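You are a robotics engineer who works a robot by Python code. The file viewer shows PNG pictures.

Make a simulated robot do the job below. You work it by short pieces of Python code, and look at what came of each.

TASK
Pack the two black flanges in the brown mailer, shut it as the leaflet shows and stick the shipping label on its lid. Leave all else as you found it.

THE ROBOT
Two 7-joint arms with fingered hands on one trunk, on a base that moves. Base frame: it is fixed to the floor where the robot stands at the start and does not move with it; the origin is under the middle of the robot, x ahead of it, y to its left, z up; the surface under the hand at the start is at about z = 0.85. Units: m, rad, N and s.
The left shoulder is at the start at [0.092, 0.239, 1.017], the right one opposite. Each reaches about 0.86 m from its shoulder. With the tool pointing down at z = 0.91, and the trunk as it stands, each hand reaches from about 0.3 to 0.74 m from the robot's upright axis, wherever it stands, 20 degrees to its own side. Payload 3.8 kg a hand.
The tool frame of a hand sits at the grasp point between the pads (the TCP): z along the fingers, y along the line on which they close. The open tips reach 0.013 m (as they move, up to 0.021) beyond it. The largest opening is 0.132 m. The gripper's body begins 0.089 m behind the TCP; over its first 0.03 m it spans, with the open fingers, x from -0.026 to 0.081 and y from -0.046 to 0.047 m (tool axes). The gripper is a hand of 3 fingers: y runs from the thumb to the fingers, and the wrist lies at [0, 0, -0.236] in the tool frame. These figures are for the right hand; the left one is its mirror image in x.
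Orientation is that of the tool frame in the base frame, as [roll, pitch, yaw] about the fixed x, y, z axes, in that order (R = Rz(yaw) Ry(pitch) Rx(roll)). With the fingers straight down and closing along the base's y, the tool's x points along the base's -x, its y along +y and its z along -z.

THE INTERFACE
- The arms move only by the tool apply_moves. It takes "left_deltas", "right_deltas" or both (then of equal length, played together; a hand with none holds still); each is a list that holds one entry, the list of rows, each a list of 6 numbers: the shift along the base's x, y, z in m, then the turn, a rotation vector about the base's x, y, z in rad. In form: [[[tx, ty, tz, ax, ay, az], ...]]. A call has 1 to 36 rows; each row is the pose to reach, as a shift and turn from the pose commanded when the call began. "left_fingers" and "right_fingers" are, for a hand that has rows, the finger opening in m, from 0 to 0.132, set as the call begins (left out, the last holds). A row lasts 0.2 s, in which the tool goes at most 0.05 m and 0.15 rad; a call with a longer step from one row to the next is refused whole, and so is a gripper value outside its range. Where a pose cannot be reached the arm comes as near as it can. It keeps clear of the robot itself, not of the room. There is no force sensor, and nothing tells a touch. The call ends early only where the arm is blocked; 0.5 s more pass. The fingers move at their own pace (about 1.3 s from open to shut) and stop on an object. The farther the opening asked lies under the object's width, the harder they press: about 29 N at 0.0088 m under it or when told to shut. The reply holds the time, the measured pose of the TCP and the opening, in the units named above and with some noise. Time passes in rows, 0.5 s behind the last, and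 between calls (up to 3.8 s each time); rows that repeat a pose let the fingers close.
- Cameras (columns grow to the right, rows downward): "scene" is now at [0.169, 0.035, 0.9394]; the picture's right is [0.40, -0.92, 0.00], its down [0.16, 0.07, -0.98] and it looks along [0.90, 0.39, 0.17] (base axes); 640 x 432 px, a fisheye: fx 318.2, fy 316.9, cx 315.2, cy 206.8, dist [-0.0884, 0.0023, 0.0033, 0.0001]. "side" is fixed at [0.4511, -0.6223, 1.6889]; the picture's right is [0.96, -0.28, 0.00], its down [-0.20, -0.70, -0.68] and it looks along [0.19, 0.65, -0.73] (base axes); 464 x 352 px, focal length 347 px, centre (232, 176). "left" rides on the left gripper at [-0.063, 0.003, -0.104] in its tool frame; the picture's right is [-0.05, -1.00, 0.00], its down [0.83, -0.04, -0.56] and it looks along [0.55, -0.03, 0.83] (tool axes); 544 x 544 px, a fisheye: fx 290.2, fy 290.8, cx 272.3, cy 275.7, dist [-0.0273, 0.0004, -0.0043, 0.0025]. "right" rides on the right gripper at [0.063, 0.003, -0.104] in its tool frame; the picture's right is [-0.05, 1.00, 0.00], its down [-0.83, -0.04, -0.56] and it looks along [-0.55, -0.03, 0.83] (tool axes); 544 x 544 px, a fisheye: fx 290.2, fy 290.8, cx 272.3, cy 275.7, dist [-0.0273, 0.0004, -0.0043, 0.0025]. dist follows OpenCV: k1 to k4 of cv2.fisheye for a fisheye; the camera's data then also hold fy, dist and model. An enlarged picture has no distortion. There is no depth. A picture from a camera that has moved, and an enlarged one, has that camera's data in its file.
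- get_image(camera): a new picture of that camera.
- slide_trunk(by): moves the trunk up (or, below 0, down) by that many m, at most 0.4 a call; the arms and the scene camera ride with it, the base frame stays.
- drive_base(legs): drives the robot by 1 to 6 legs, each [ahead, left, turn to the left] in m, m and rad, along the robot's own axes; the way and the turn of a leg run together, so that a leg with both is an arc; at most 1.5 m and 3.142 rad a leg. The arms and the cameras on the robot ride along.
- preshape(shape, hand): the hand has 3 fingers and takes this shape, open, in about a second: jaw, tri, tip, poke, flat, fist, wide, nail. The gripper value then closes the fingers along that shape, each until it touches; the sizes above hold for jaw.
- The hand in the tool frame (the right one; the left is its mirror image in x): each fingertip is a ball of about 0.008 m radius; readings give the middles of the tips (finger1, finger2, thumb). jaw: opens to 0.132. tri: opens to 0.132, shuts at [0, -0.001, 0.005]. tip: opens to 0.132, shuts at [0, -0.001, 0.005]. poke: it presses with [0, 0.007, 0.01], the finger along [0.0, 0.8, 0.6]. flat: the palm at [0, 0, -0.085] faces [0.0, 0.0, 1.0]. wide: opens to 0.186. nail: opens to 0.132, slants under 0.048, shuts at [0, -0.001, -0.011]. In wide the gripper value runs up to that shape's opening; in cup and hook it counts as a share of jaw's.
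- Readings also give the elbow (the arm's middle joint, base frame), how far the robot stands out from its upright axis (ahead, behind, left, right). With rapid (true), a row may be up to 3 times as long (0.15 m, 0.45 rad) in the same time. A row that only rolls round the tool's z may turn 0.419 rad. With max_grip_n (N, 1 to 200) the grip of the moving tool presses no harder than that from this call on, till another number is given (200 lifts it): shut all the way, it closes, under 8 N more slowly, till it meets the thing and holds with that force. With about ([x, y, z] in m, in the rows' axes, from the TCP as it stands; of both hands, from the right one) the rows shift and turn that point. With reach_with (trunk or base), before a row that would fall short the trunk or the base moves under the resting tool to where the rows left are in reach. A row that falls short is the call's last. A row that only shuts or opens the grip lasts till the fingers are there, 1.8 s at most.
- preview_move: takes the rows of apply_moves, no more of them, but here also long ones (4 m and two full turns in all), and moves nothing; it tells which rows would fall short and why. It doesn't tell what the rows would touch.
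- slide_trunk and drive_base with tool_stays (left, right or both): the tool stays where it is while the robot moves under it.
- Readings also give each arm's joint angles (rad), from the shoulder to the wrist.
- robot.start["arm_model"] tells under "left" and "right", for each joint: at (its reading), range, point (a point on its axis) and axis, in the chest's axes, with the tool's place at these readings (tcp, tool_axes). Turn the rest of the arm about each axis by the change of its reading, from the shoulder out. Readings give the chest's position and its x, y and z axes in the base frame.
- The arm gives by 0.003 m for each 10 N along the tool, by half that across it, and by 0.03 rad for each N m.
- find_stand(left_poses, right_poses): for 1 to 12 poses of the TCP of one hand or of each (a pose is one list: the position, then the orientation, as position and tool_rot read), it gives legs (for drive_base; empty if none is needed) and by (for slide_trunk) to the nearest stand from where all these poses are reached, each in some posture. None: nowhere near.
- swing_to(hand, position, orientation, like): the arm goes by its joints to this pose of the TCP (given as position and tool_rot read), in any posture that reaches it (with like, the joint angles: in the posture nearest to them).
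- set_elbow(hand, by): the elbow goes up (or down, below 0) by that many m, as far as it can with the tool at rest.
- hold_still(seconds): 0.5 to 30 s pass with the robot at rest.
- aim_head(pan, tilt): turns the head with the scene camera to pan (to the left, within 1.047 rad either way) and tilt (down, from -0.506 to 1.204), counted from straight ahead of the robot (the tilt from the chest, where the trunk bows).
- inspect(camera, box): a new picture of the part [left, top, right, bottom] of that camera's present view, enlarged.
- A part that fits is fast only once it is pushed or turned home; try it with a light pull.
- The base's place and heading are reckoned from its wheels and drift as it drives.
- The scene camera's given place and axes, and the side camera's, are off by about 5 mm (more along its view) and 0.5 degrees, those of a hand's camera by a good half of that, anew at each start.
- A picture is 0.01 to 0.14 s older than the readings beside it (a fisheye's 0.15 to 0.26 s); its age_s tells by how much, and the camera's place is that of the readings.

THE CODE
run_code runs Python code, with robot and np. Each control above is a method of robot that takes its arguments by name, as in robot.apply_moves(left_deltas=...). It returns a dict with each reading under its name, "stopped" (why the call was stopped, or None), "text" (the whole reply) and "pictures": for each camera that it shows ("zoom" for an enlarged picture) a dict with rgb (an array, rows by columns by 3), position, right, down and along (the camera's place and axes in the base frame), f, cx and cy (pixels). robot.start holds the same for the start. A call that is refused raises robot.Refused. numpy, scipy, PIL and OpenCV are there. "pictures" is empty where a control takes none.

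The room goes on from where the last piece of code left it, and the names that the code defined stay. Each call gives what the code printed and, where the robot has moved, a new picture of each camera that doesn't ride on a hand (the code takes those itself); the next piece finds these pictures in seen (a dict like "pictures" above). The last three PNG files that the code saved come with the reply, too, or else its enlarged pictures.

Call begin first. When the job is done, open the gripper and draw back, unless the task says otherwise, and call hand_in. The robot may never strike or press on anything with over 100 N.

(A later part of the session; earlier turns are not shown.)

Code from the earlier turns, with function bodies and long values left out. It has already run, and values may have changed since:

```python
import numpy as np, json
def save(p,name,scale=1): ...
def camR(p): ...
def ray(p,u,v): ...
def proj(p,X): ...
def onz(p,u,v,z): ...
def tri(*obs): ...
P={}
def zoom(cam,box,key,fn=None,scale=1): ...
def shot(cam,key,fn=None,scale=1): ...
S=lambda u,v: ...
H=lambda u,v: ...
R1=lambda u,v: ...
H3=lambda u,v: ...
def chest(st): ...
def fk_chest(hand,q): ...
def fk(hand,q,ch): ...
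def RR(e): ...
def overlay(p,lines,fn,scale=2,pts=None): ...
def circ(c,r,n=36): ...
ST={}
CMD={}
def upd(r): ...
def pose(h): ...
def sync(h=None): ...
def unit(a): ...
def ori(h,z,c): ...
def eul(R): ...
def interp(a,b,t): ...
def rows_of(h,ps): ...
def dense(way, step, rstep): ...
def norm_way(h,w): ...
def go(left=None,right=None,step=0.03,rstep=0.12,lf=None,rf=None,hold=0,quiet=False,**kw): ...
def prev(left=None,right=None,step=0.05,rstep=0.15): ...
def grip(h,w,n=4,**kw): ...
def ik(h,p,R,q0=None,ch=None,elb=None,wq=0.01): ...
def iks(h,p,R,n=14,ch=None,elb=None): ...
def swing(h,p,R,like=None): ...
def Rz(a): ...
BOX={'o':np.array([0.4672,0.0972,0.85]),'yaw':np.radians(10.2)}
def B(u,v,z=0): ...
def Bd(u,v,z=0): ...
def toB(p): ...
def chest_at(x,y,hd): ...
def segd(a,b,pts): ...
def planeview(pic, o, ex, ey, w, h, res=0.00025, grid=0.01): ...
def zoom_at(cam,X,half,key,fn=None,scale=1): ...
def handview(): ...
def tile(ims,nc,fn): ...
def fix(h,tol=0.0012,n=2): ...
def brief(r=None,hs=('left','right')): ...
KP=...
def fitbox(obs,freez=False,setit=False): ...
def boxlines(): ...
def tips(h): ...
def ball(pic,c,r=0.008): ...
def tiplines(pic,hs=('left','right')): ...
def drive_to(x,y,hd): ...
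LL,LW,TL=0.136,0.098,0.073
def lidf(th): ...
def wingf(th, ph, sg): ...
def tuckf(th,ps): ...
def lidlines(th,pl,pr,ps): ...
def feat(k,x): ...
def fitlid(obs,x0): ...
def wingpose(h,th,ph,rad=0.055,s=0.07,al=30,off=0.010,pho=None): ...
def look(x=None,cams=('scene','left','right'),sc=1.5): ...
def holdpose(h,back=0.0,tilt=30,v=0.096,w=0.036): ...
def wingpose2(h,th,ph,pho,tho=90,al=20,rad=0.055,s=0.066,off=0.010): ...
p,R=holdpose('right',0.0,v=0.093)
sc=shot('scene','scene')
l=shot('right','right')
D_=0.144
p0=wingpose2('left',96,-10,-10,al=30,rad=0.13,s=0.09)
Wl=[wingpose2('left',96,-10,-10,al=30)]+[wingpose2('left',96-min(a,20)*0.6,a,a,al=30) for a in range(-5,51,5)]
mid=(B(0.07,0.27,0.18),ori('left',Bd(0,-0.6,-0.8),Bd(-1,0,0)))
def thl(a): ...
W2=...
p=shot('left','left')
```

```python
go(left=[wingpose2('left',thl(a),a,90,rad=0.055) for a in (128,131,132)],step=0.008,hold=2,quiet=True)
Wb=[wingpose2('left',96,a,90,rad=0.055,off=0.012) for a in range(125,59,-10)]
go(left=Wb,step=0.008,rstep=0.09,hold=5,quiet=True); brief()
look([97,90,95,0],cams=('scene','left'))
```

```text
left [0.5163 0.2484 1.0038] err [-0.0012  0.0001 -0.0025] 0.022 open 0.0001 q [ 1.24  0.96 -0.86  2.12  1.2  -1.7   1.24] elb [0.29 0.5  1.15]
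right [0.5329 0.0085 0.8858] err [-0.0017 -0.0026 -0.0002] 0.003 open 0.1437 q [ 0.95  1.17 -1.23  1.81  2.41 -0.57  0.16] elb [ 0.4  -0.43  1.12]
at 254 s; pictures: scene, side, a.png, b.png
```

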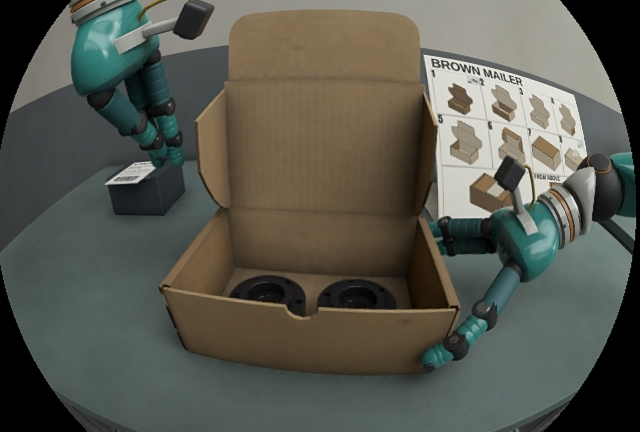

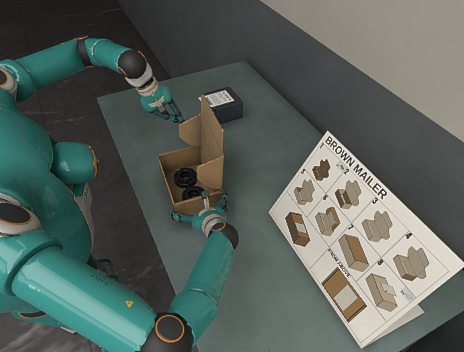

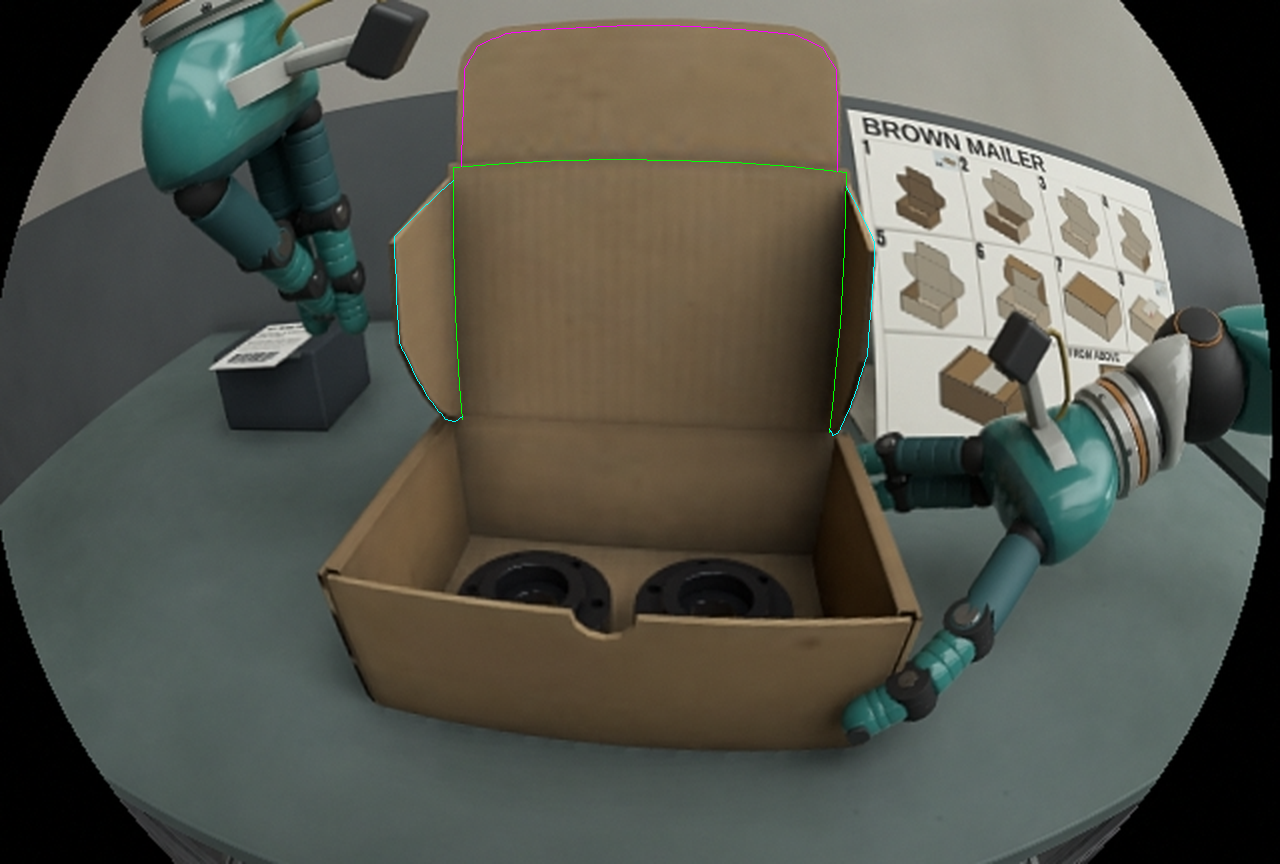

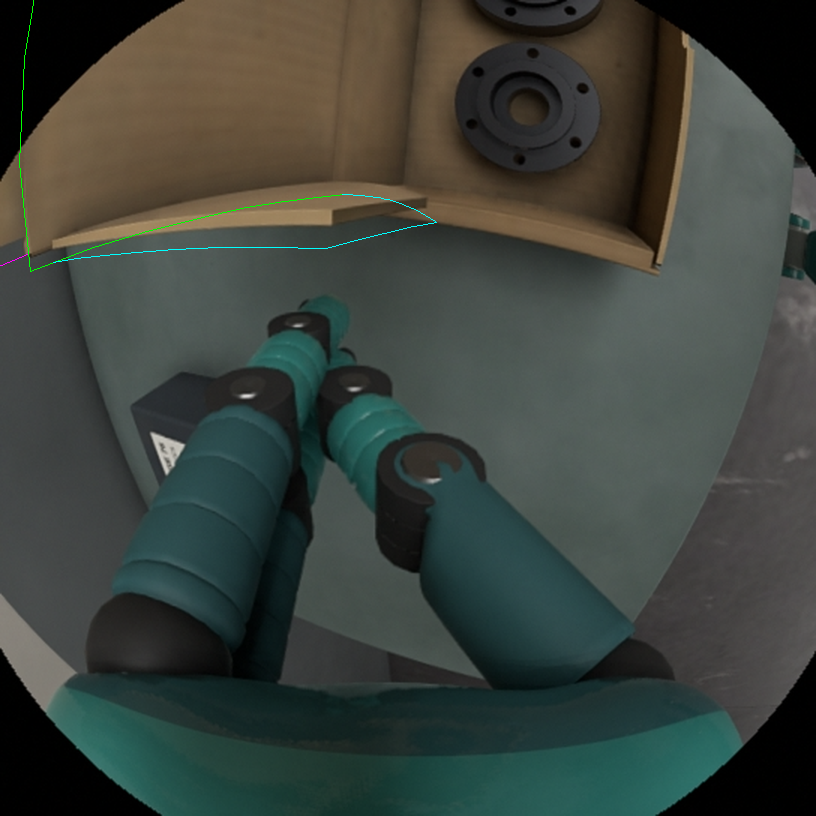

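```python
sc=P['scene']
x=fitbox([(sc,'FLt',318/2,573/2),(sc,'FRt',921/2,617/2),(sc,'FLb',375/2,700/2),(sc,'BRt',849/2,434/2)],setit=True)
fitlid([(sc,'LR',847/2,171/2),(sc,'LL',449/2,164/2),(sc,'WRt',874/2,246/2),(sc,'WLt',391/2,242/2),(sc,'WLb',398/2,345/2),(sc,'TM',650/2,20/2)],[95,90,95,0])
print(ST['right_fingertips'])
def tuckpose(th,ps,back=0.0,be=58,rad=0.052,vv=0.02,pso=None):
    o,v,r,nb=tuckf(th,ps); p=o+r*rad+v*vv
    if pso is not None: _,v,r,nb=tuckf(th,pso)
    b=np.radians(be); z=-r*np.cos(b)-v*np.sin(b); y=nb; R=np.stack([np.cross(y,z),y,z],1)
    return p-z*(0.004+back),R
p,R=CMD['left']
go(left=[(p+Bd(0,0.06,0.03),None),(B(0.10,0.24,0.30),ori('left',Bd(0.1,-0.6,-0.8),Bd(-0.2,-0.8,0.6)))],quiet=True)
upd(robot.preshape(shape='jaw',hand='left')); sync('left')
prev(left=[tuckpose(96,0,0.08),tuckpose(96,0)]+[tuckpose(96,a) for a in range(10,111,10)])
go(left=[tuckpose(96,0,0.09)],lf=0.045,hold=3,quiet=True); fix('left'); brief()
look([96,90,95,0])
```

```text
fit [0.4537 0.1003] 5.28 dz 0.0 res mm [1.4 0.7 1.1 1.1]
theta,phiL,phiR,psi [95.  90.5 94.   2.7] res [0.6 1.9 1.2 0.4 0.4 2.4]
[[0.0112, 0.0816, -0.0008], [-0.0121, 0.0762, 0.003], [-0.0005, -0.0784, 0.0007]]
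every row is in reach
left [0.6121 0.2147 1.1641] err [ 0.0015 -0.0003 -0.0004] 0.006 open 0.0457 q [ 1.34  0.79 -0.53  1.14  2.09 -1.6   0.66] elb [0.34 0.46 1.16]
right [0.5326 0.0087 0.8857] err [-0.002  -0.0024 -0.0003] 0.002 open 0.1458 q [ 0.96  1.17 -1.23  1.81  2.41 -0.58  0.16] elb [ 0.4  -0.42  1.12]
at 262 s; pictures: scene, side, a.png, b.png, c.png
```

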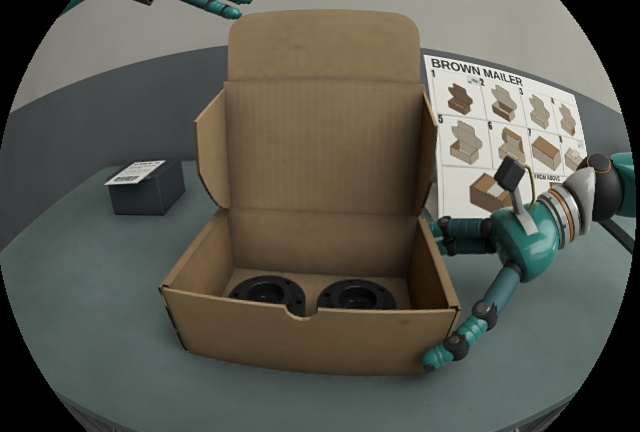

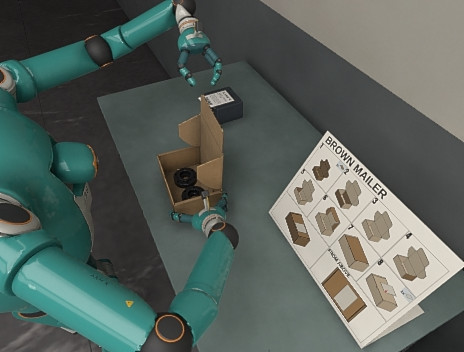

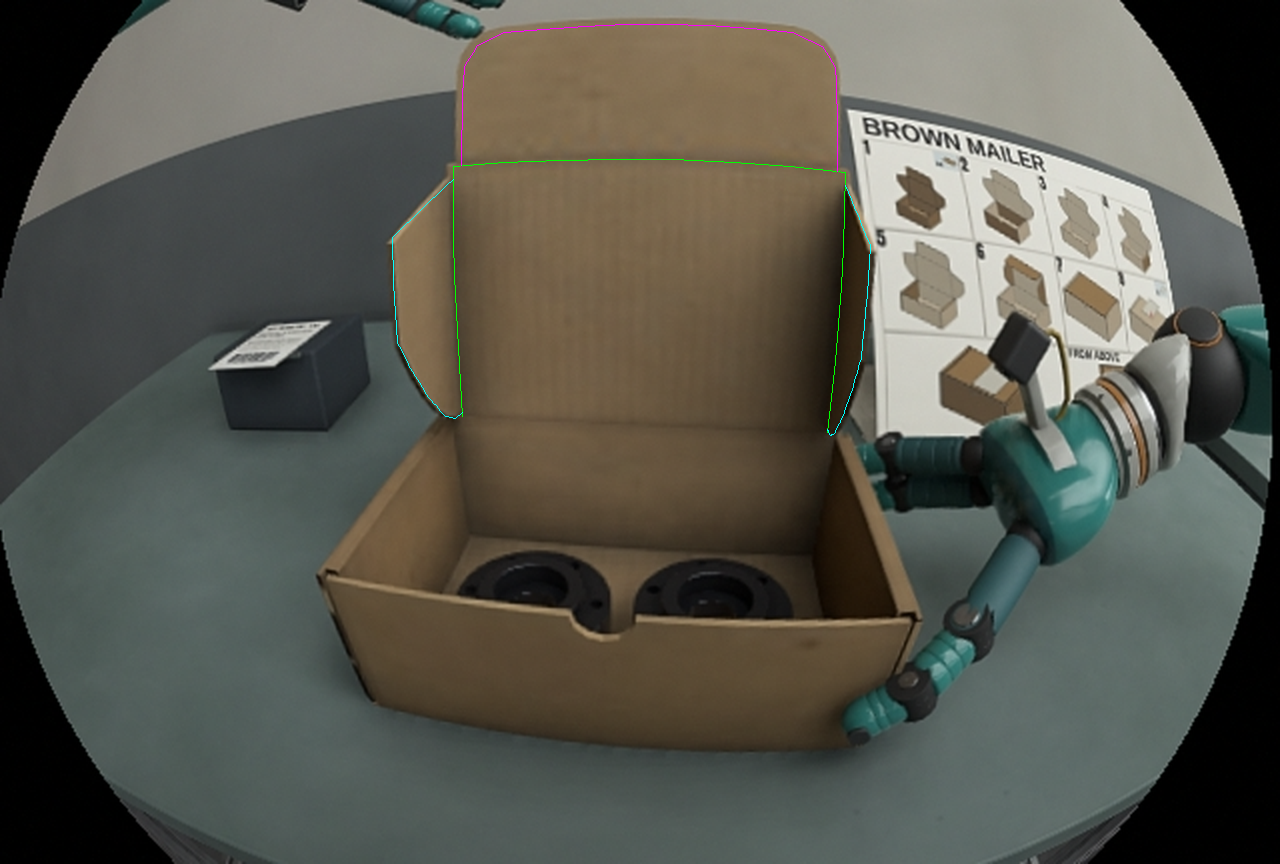

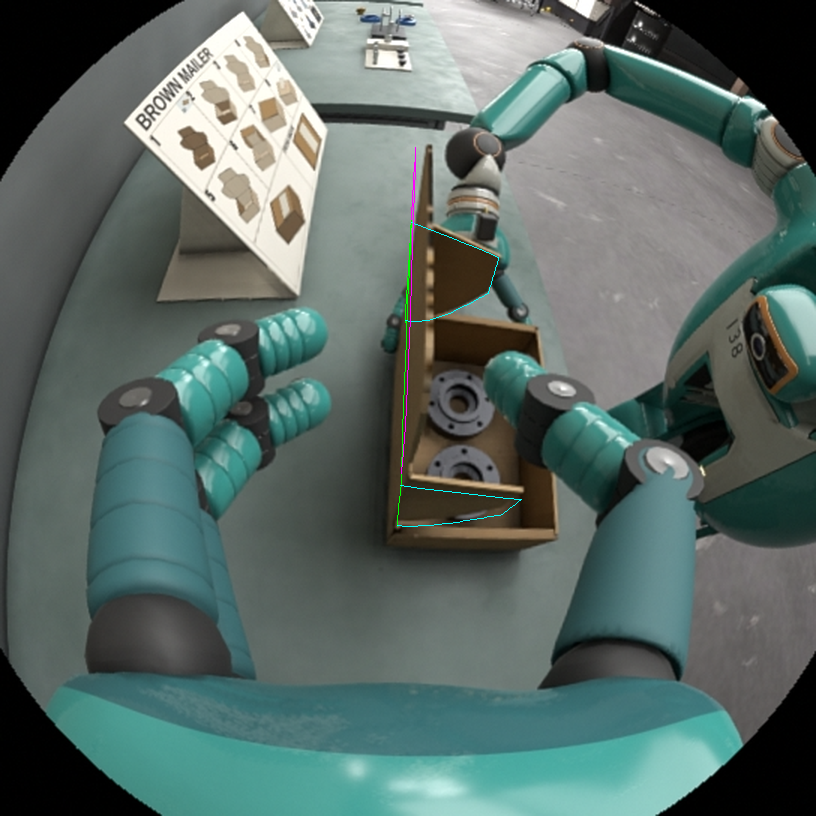

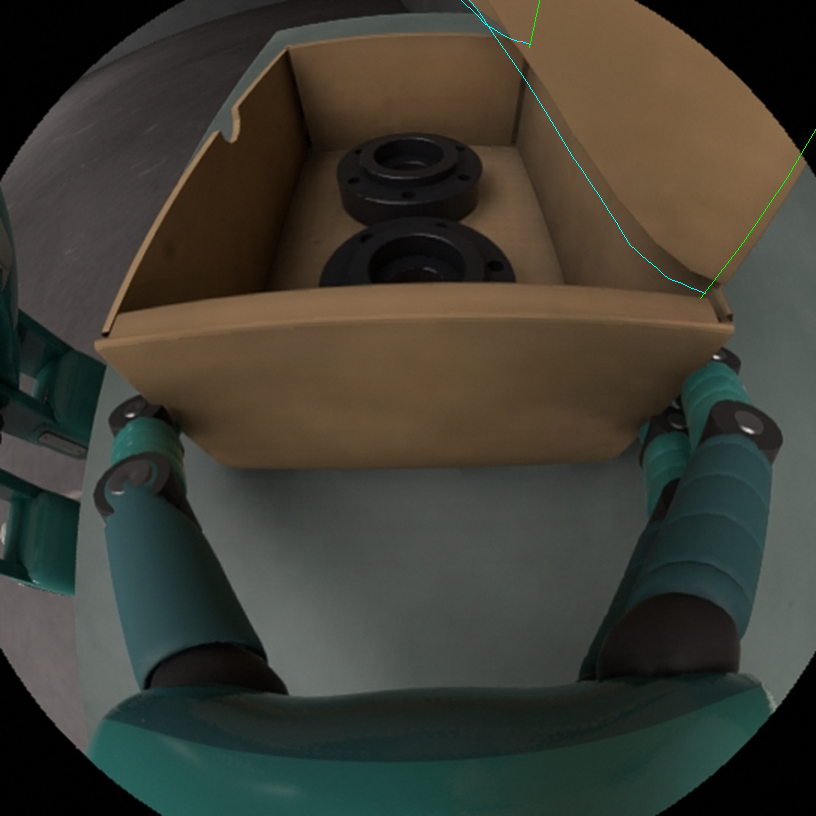

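```python
go(left=[tuckpose(94.5,0,0.0)],step=0.015,lf=0.03,hold=2,quiet=True); fix('left')
p=shot('left','left'); overlay(p,lidlines(94.5,90,95,0),'c.png',1.5)
grip('left',0.0,n=6,max_grip_n=12); print(ST['left_fingertips'])
look([94.5,90,95,0],cams=('scene','left'))
```

```text
left [0.6087 0.1388 1.1158] err [ 0.0009  0.0007 -0.0017] 0.003 open 0.0005 q [ 1.26  0.7  -0.59  1.31  2.01 -1.4   0.73] elb [0.34 0.44 1.13]
right [0.535  0.0087 0.8862] err [ 0.0004 -0.0024  0.0002] 0.004 open 0.1458 q [ 0.96  1.16 -1.23  1.81  2.41 -0.58  0.16] elb [ 0.4  -0.42  1.12]
[[-0.0121, 0.0057, 0.0043], [0.0119, 0.0059, 0.0053], [0.0001, -0.0086, 0.0044]]
at 268 s; pictures: scene, side, c.png, a.png, b.png
```

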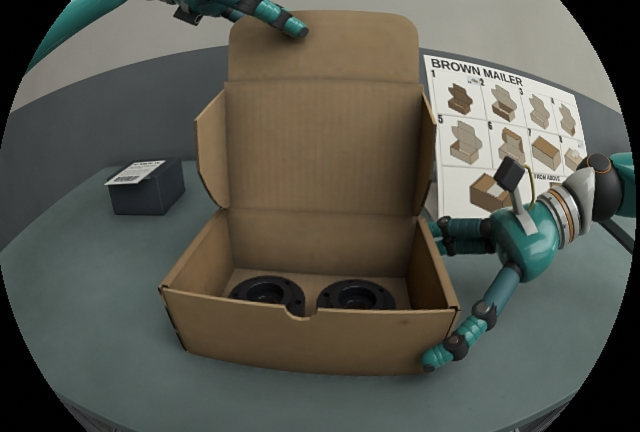

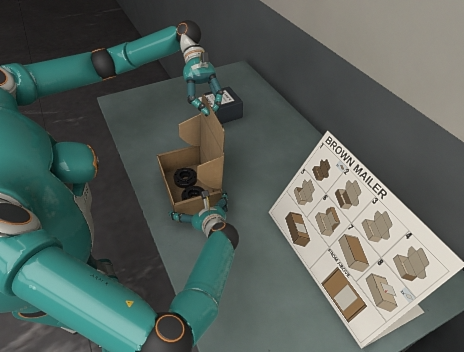

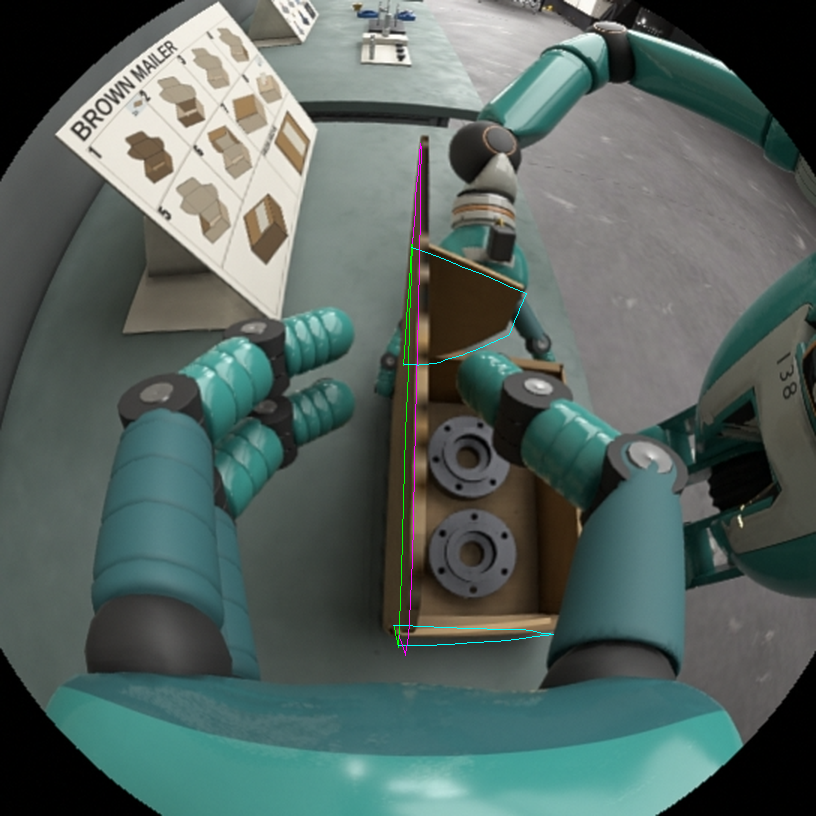

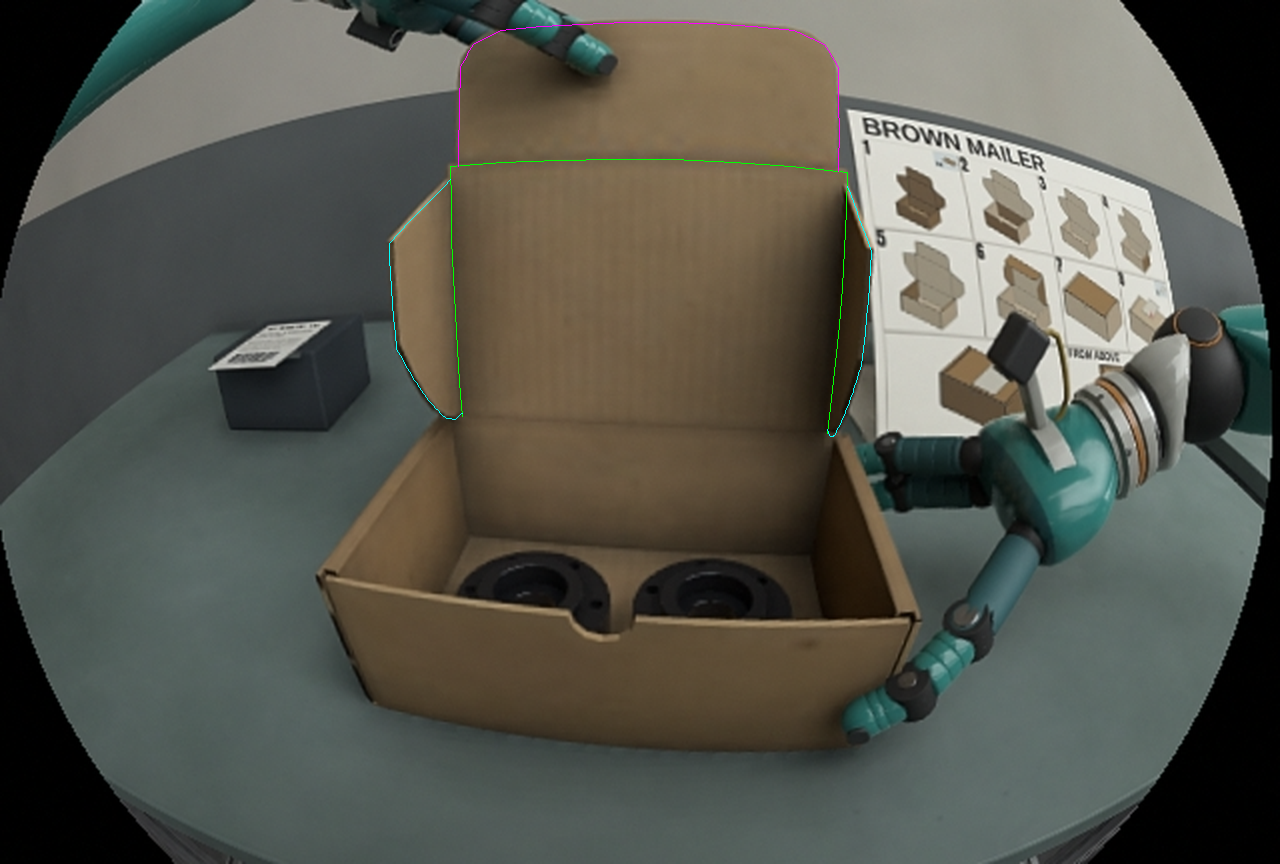

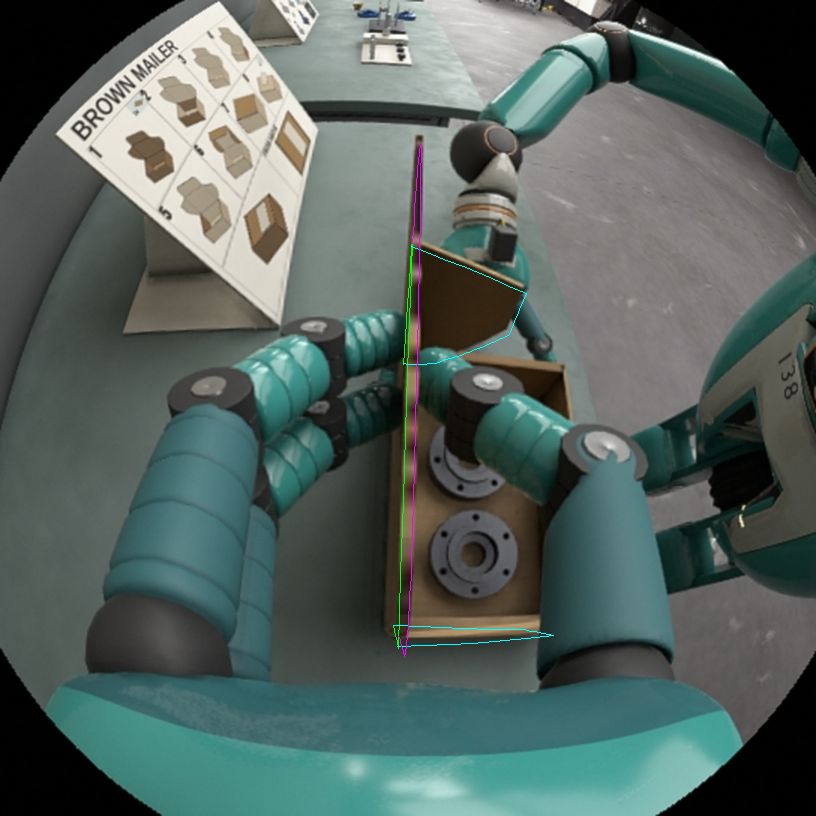

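```python
go(left=[tuckpose(94.5,a) for a in np.arange(3,56,4)],step=0.008,rstep=0.08,hold=1); print(ST['left_fingertips'])
look([94.5,90,95,55],cams=('scene','left'))
```

```text
left [0.5631 0.1365 1.1026] err [0.0012 0.0027 0.0046] 0.01 open 0.0001 q [ 0.84  0.87 -0.46  2.02  1.54 -0.83  0.35] elb [0.25 0.5  1.05]
right [0.5349 0.0086 0.8862] err [ 0.0003 -0.0025  0.0002] 0.006 open 0.1429 q [ 0.96  1.16 -1.23  1.81  2.41 -0.58  0.16] elb [ 0.4  -0.42  1.12]
[[-0.0119, 0.0085, 0.0048], [0.0119, 0.0059, 0.0053], [0.0002, -0.0085, 0.0028]]
at 271 s; pictures: scene, side, a.png, b.png
```

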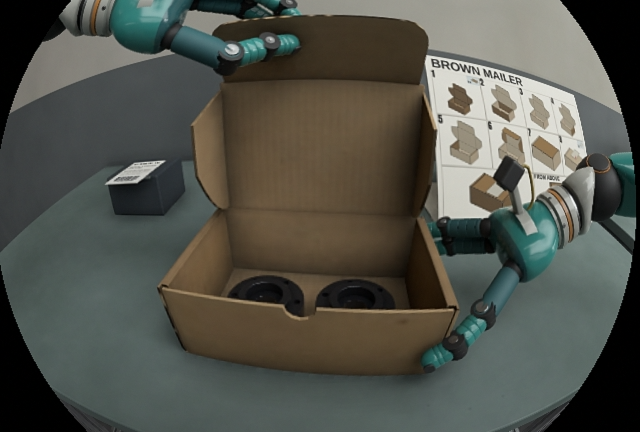

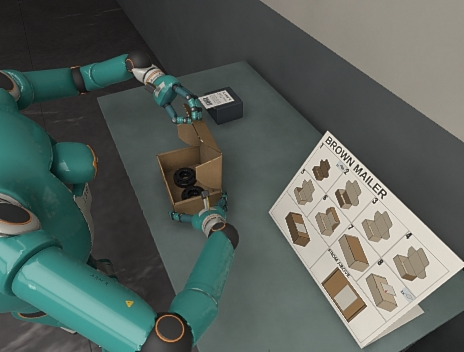

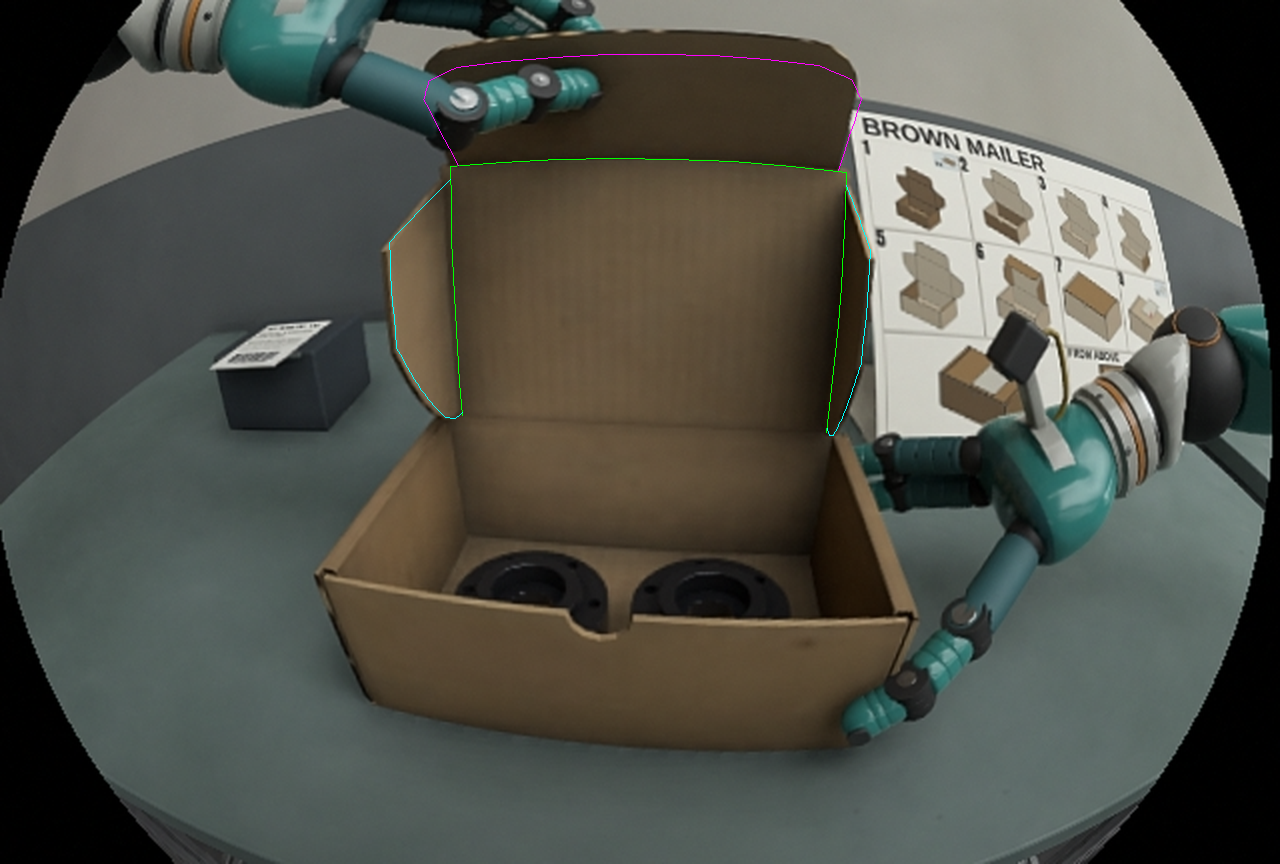

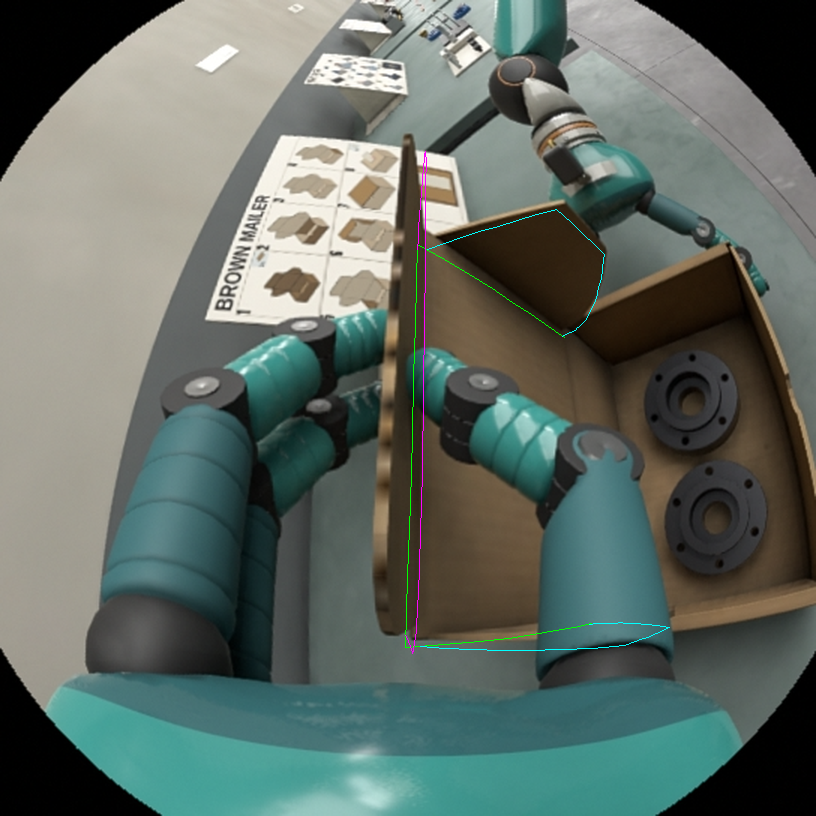

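```python
go(left=[tuckpose(96,a) for a in np.arange(59,108,4)],step=0.008,rstep=0.08,hold=1); print(ST['left_fingertips'])
look([96,90,95,100],cams=('scene','left'))
```

```text
left [0.5552 0.1352 1.0554] err [0.001  0.0021 0.0025] 0.007 open 0.0001 q [ 0.44  0.66 -0.42  2.    1.79 -0.43 -1.08] elb [0.16 0.46 0.95]
right [0.5348 0.0086 0.8865] err [ 0.0002 -0.0025  0.0005] 0.006 open 0.1429 q [ 0.96  1.16 -1.23  1.81  2.41 -0.58  0.16] elb [ 0.4  -0.42  1.12]
[[-0.0122, 0.0065, 0.0057], [0.0123, 0.0074, 0.0049], [-0.0004, -0.008, 0.0048]]
at 274 s; pictures: scene, side, a.png, b.png
```

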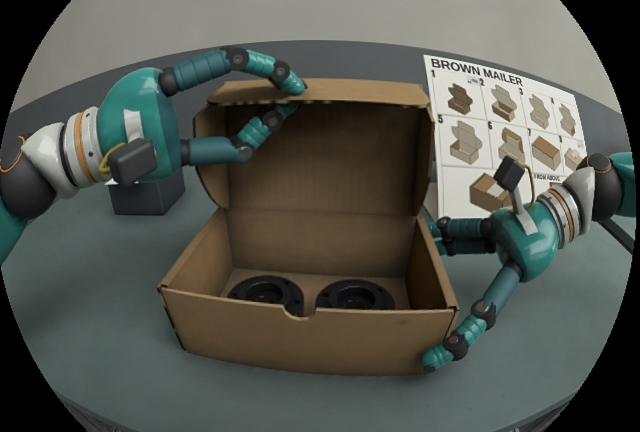

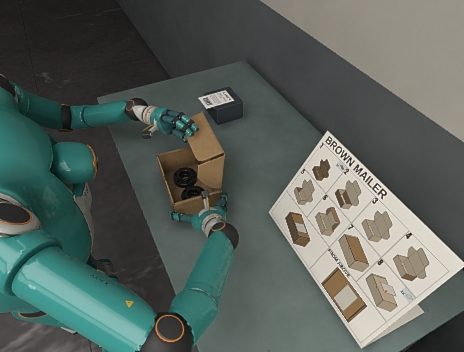

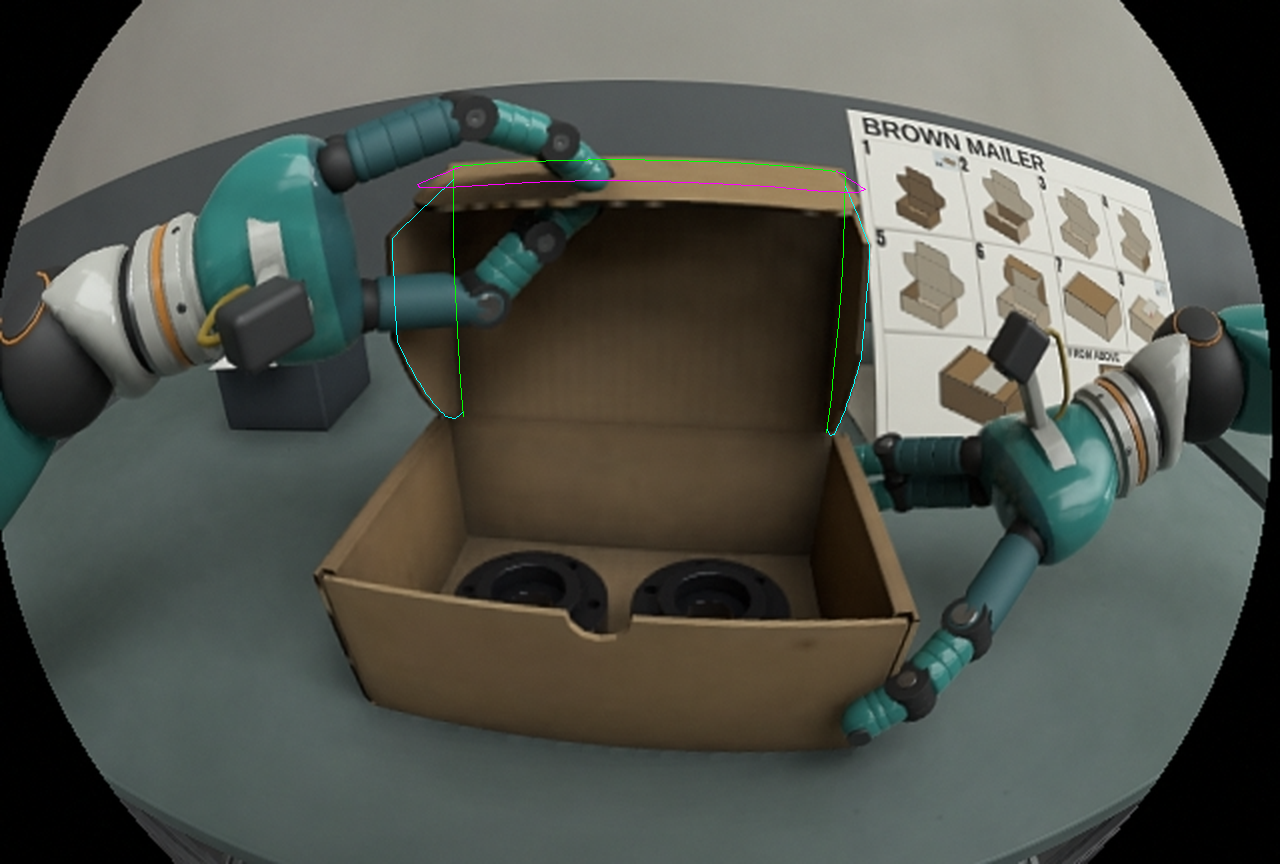

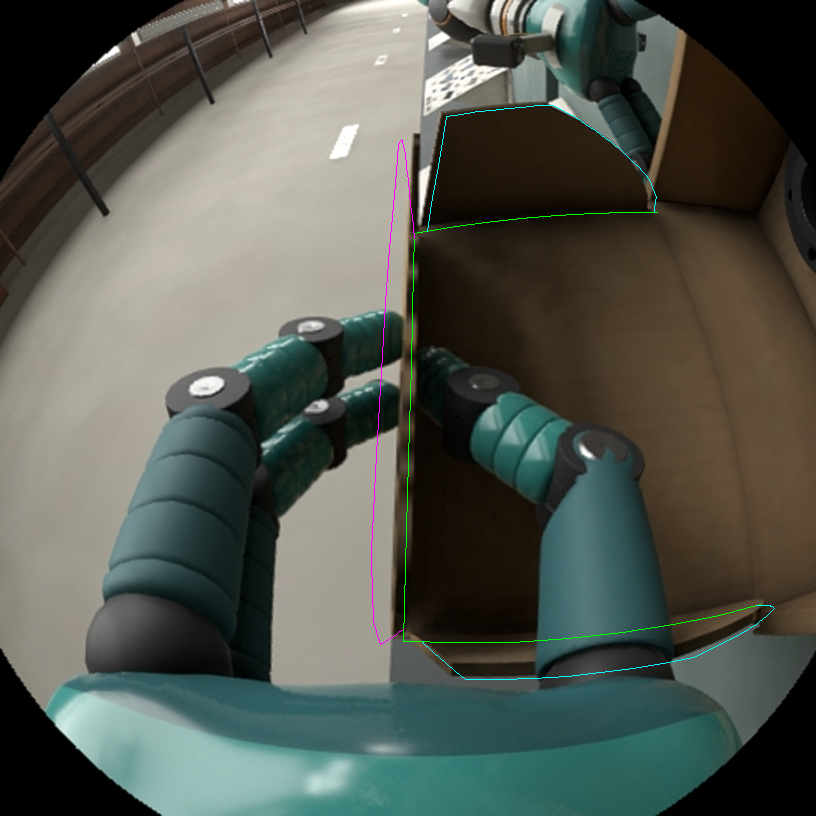

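```python
go(left=[tuckpose(95,a) for a in np.arange(103,66,-4)],step=0.008,rstep=0.08,hold=1,quiet=True)
grip('left',0.04,n=5,quiet=True)
go(left=[tuckpose(95,67,0.09)],step=0.015,hold=3)
look([95,90,95,65],cams=('scene','left'))
```

```text
left [0.5103 0.2064 1.1107] err [ 0.0021  0.0009 -0.0006] 0.004 open 0.039 q [ 0.56  1.11 -0.27  2.18  1.79 -0.68 -0.  ] elb [0.15 0.56 1.07]
right [0.5349 0.0086 0.8863] err [ 0.0003 -0.0025  0.0003] 0.006 open 0.1428 q [ 0.95  1.16 -1.23  1.81  2.41 -0.58  0.16] elb [ 0.4  -0.42  1.12]
at 281 s; pictures: scene, side, a.png, b.png
```

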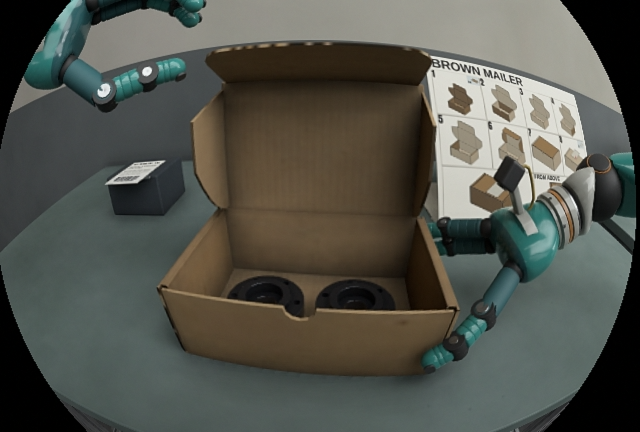

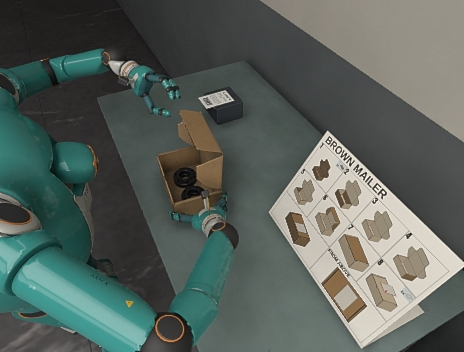

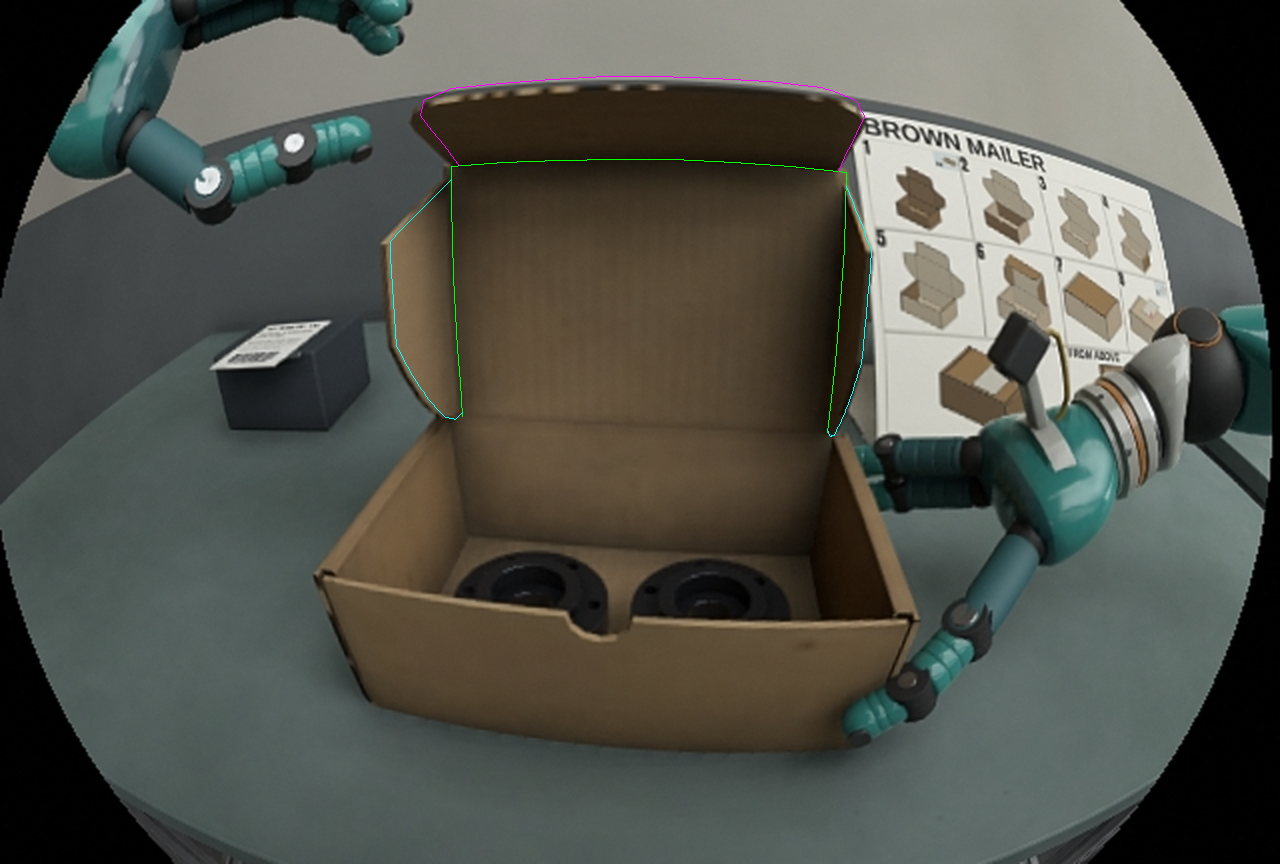

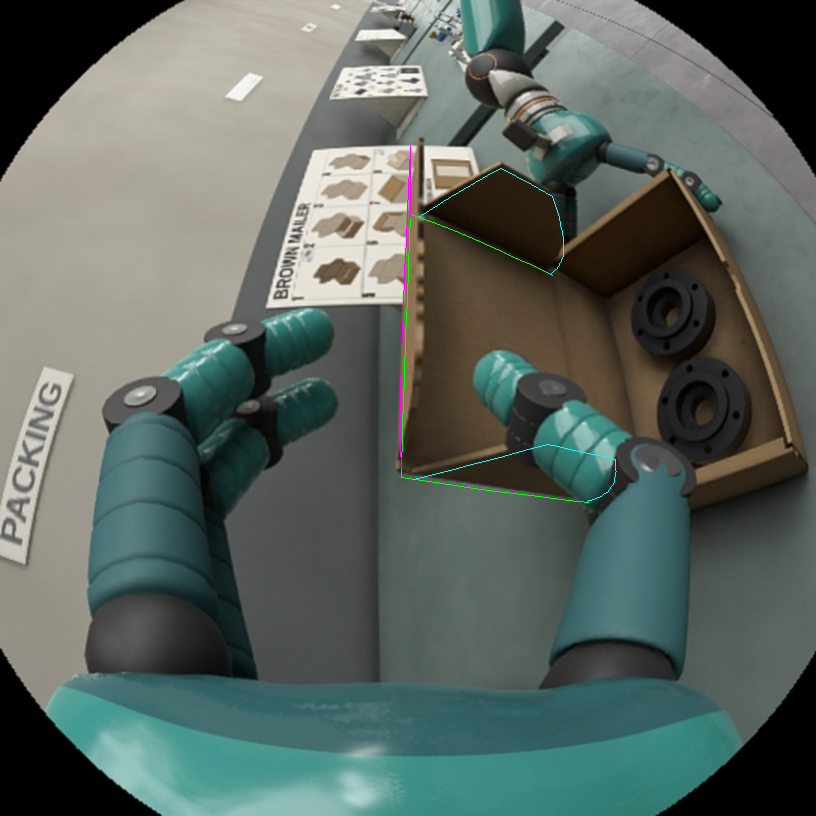

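```python
RHO=0.0095
def Rtau(tau):
    t=np.radians(tau); z=Bd(np.sin(t),0,-np.cos(t)); y=Bd(np.cos(t),0,np.sin(t)); return np.stack([np.cross(y,z),y,z],1)
def lidpush(th,df,op,tau=0,vv=0.0,gap=0.0,up=0.0):
    o,e,n,v=lidf(th); F=o+e*(LL-df)-n*(RHO+gap)+v*vv+np.array([0,0,up]); R=Rtau(tau)
    return F-R@np.array([0,op/2+0.008,0.005]),R
def corner(th,ps,df=0.045,dt=0.045,vv=0.0,extra=0.0):
    o,e,n,v=lidf(th); F=o+e*(LL-df)-n*RHO+v*vv
    c,_,r,nb=tuckf(th,ps); T=c+r*dt+nb*(RHO+extra)+v*vv
    y=unit(F-T); x=v; z=np.cross(x,y); R=np.stack([x,y,z],1)
    return ((F+T)/2-z*0.0045,R),np.linalg.norm(F-T)-0.017
for ps in (69,90,111): (p,R),op=corner(48,ps); print(toB(p),Rz(-BOX['yaw'])@R[:,2],op)
pre=lidpush(95,0.03,0.11,gap=0.012,up=0.09)
mid=(B(0.07,0.16,0.33),ori('left',Bd(0.1,-0.5,-0.85),Bd(0,-1,0)))
prev(left=[mid,pre,lidpush(95,0.03,0.11,gap=0.012)]+[lidpush(t,0.035,0.11) for t in range(95,47,-6)]+[corner(48,69)[0],corner(48,111)[0],corner(25,111)[0],lidpush(0,0.025,0.05)])
```

```text
[0.0479 0.     0.1663] [-0.2334 -0.     -0.9724] 0.06793307547755324
[0.0499 0.     0.1585] [-0.0523 -0.     -0.9986] 0.06007463914933371
[0.0545 0.     0.1521] [ 0.1305  0.     -0.9914] 0.049634958907053287
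every row is in reach
at 281 s; pictures: scene, side
```

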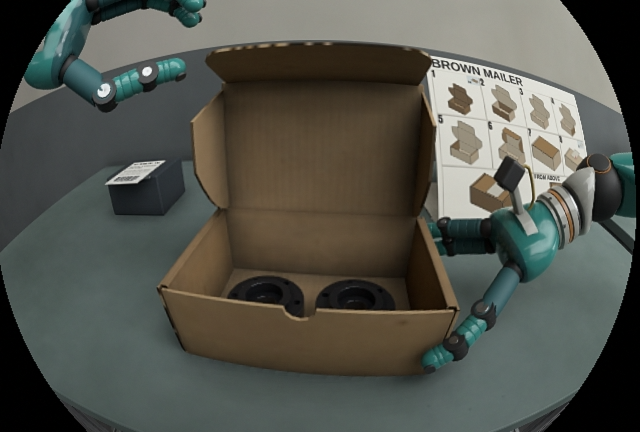

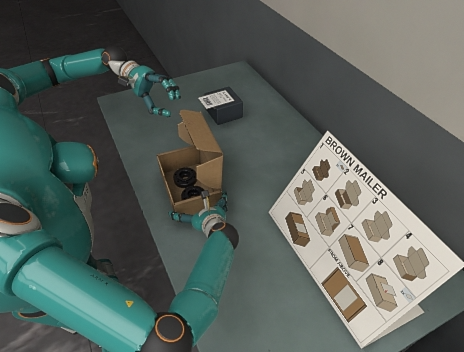

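```python
go(left=[(CMD['left'][0]+Bd(0,0.05,0.02),None)],quiet=True)
go(left=[mid,pre],lf=0.11,hold=1,quiet=True,max_grip_n=20); fix('left')
go(left=[lidpush(95,0.03,0.11,gap=0.014)],step=0.012,hold=1,quiet=True); fix('left'); brief(hs=['left'])
go(left=[lidpush(t,0.03+(95-t)*0.0002,0.11) for t in range(95,69,-5)],step=0.006,hold=1)
look([70,90,95,69])
```

```text
left [0.5645 0.1101 1.0351] err [-0.0003 -0.0005 -0.0014] 0.005 open 0.1072 q [ 1.73  0.55 -1.21  1.43  1.66 -1.67  1.14] elb [0.39 0.35 1.24]
left [0.5054 0.1057 1.0305] err [-0.0014  0.0005 -0.0007] 0.01 open 0.1091 q [ 1.71  0.63 -1.2   1.7   1.69 -1.64  1.34] elb [0.38 0.38 1.24]
right [0.5346 0.0084 0.8861] err [ 0.     -0.0027  0.0001] 0.006 open 0.1396 q [ 0.96  1.17 -1.23  1.81  2.41 -0.58  0.16] elb [ 0.4  -0.42  1.12]
at 294 s; pictures: scene, side, a.png, b.png, c.png
```

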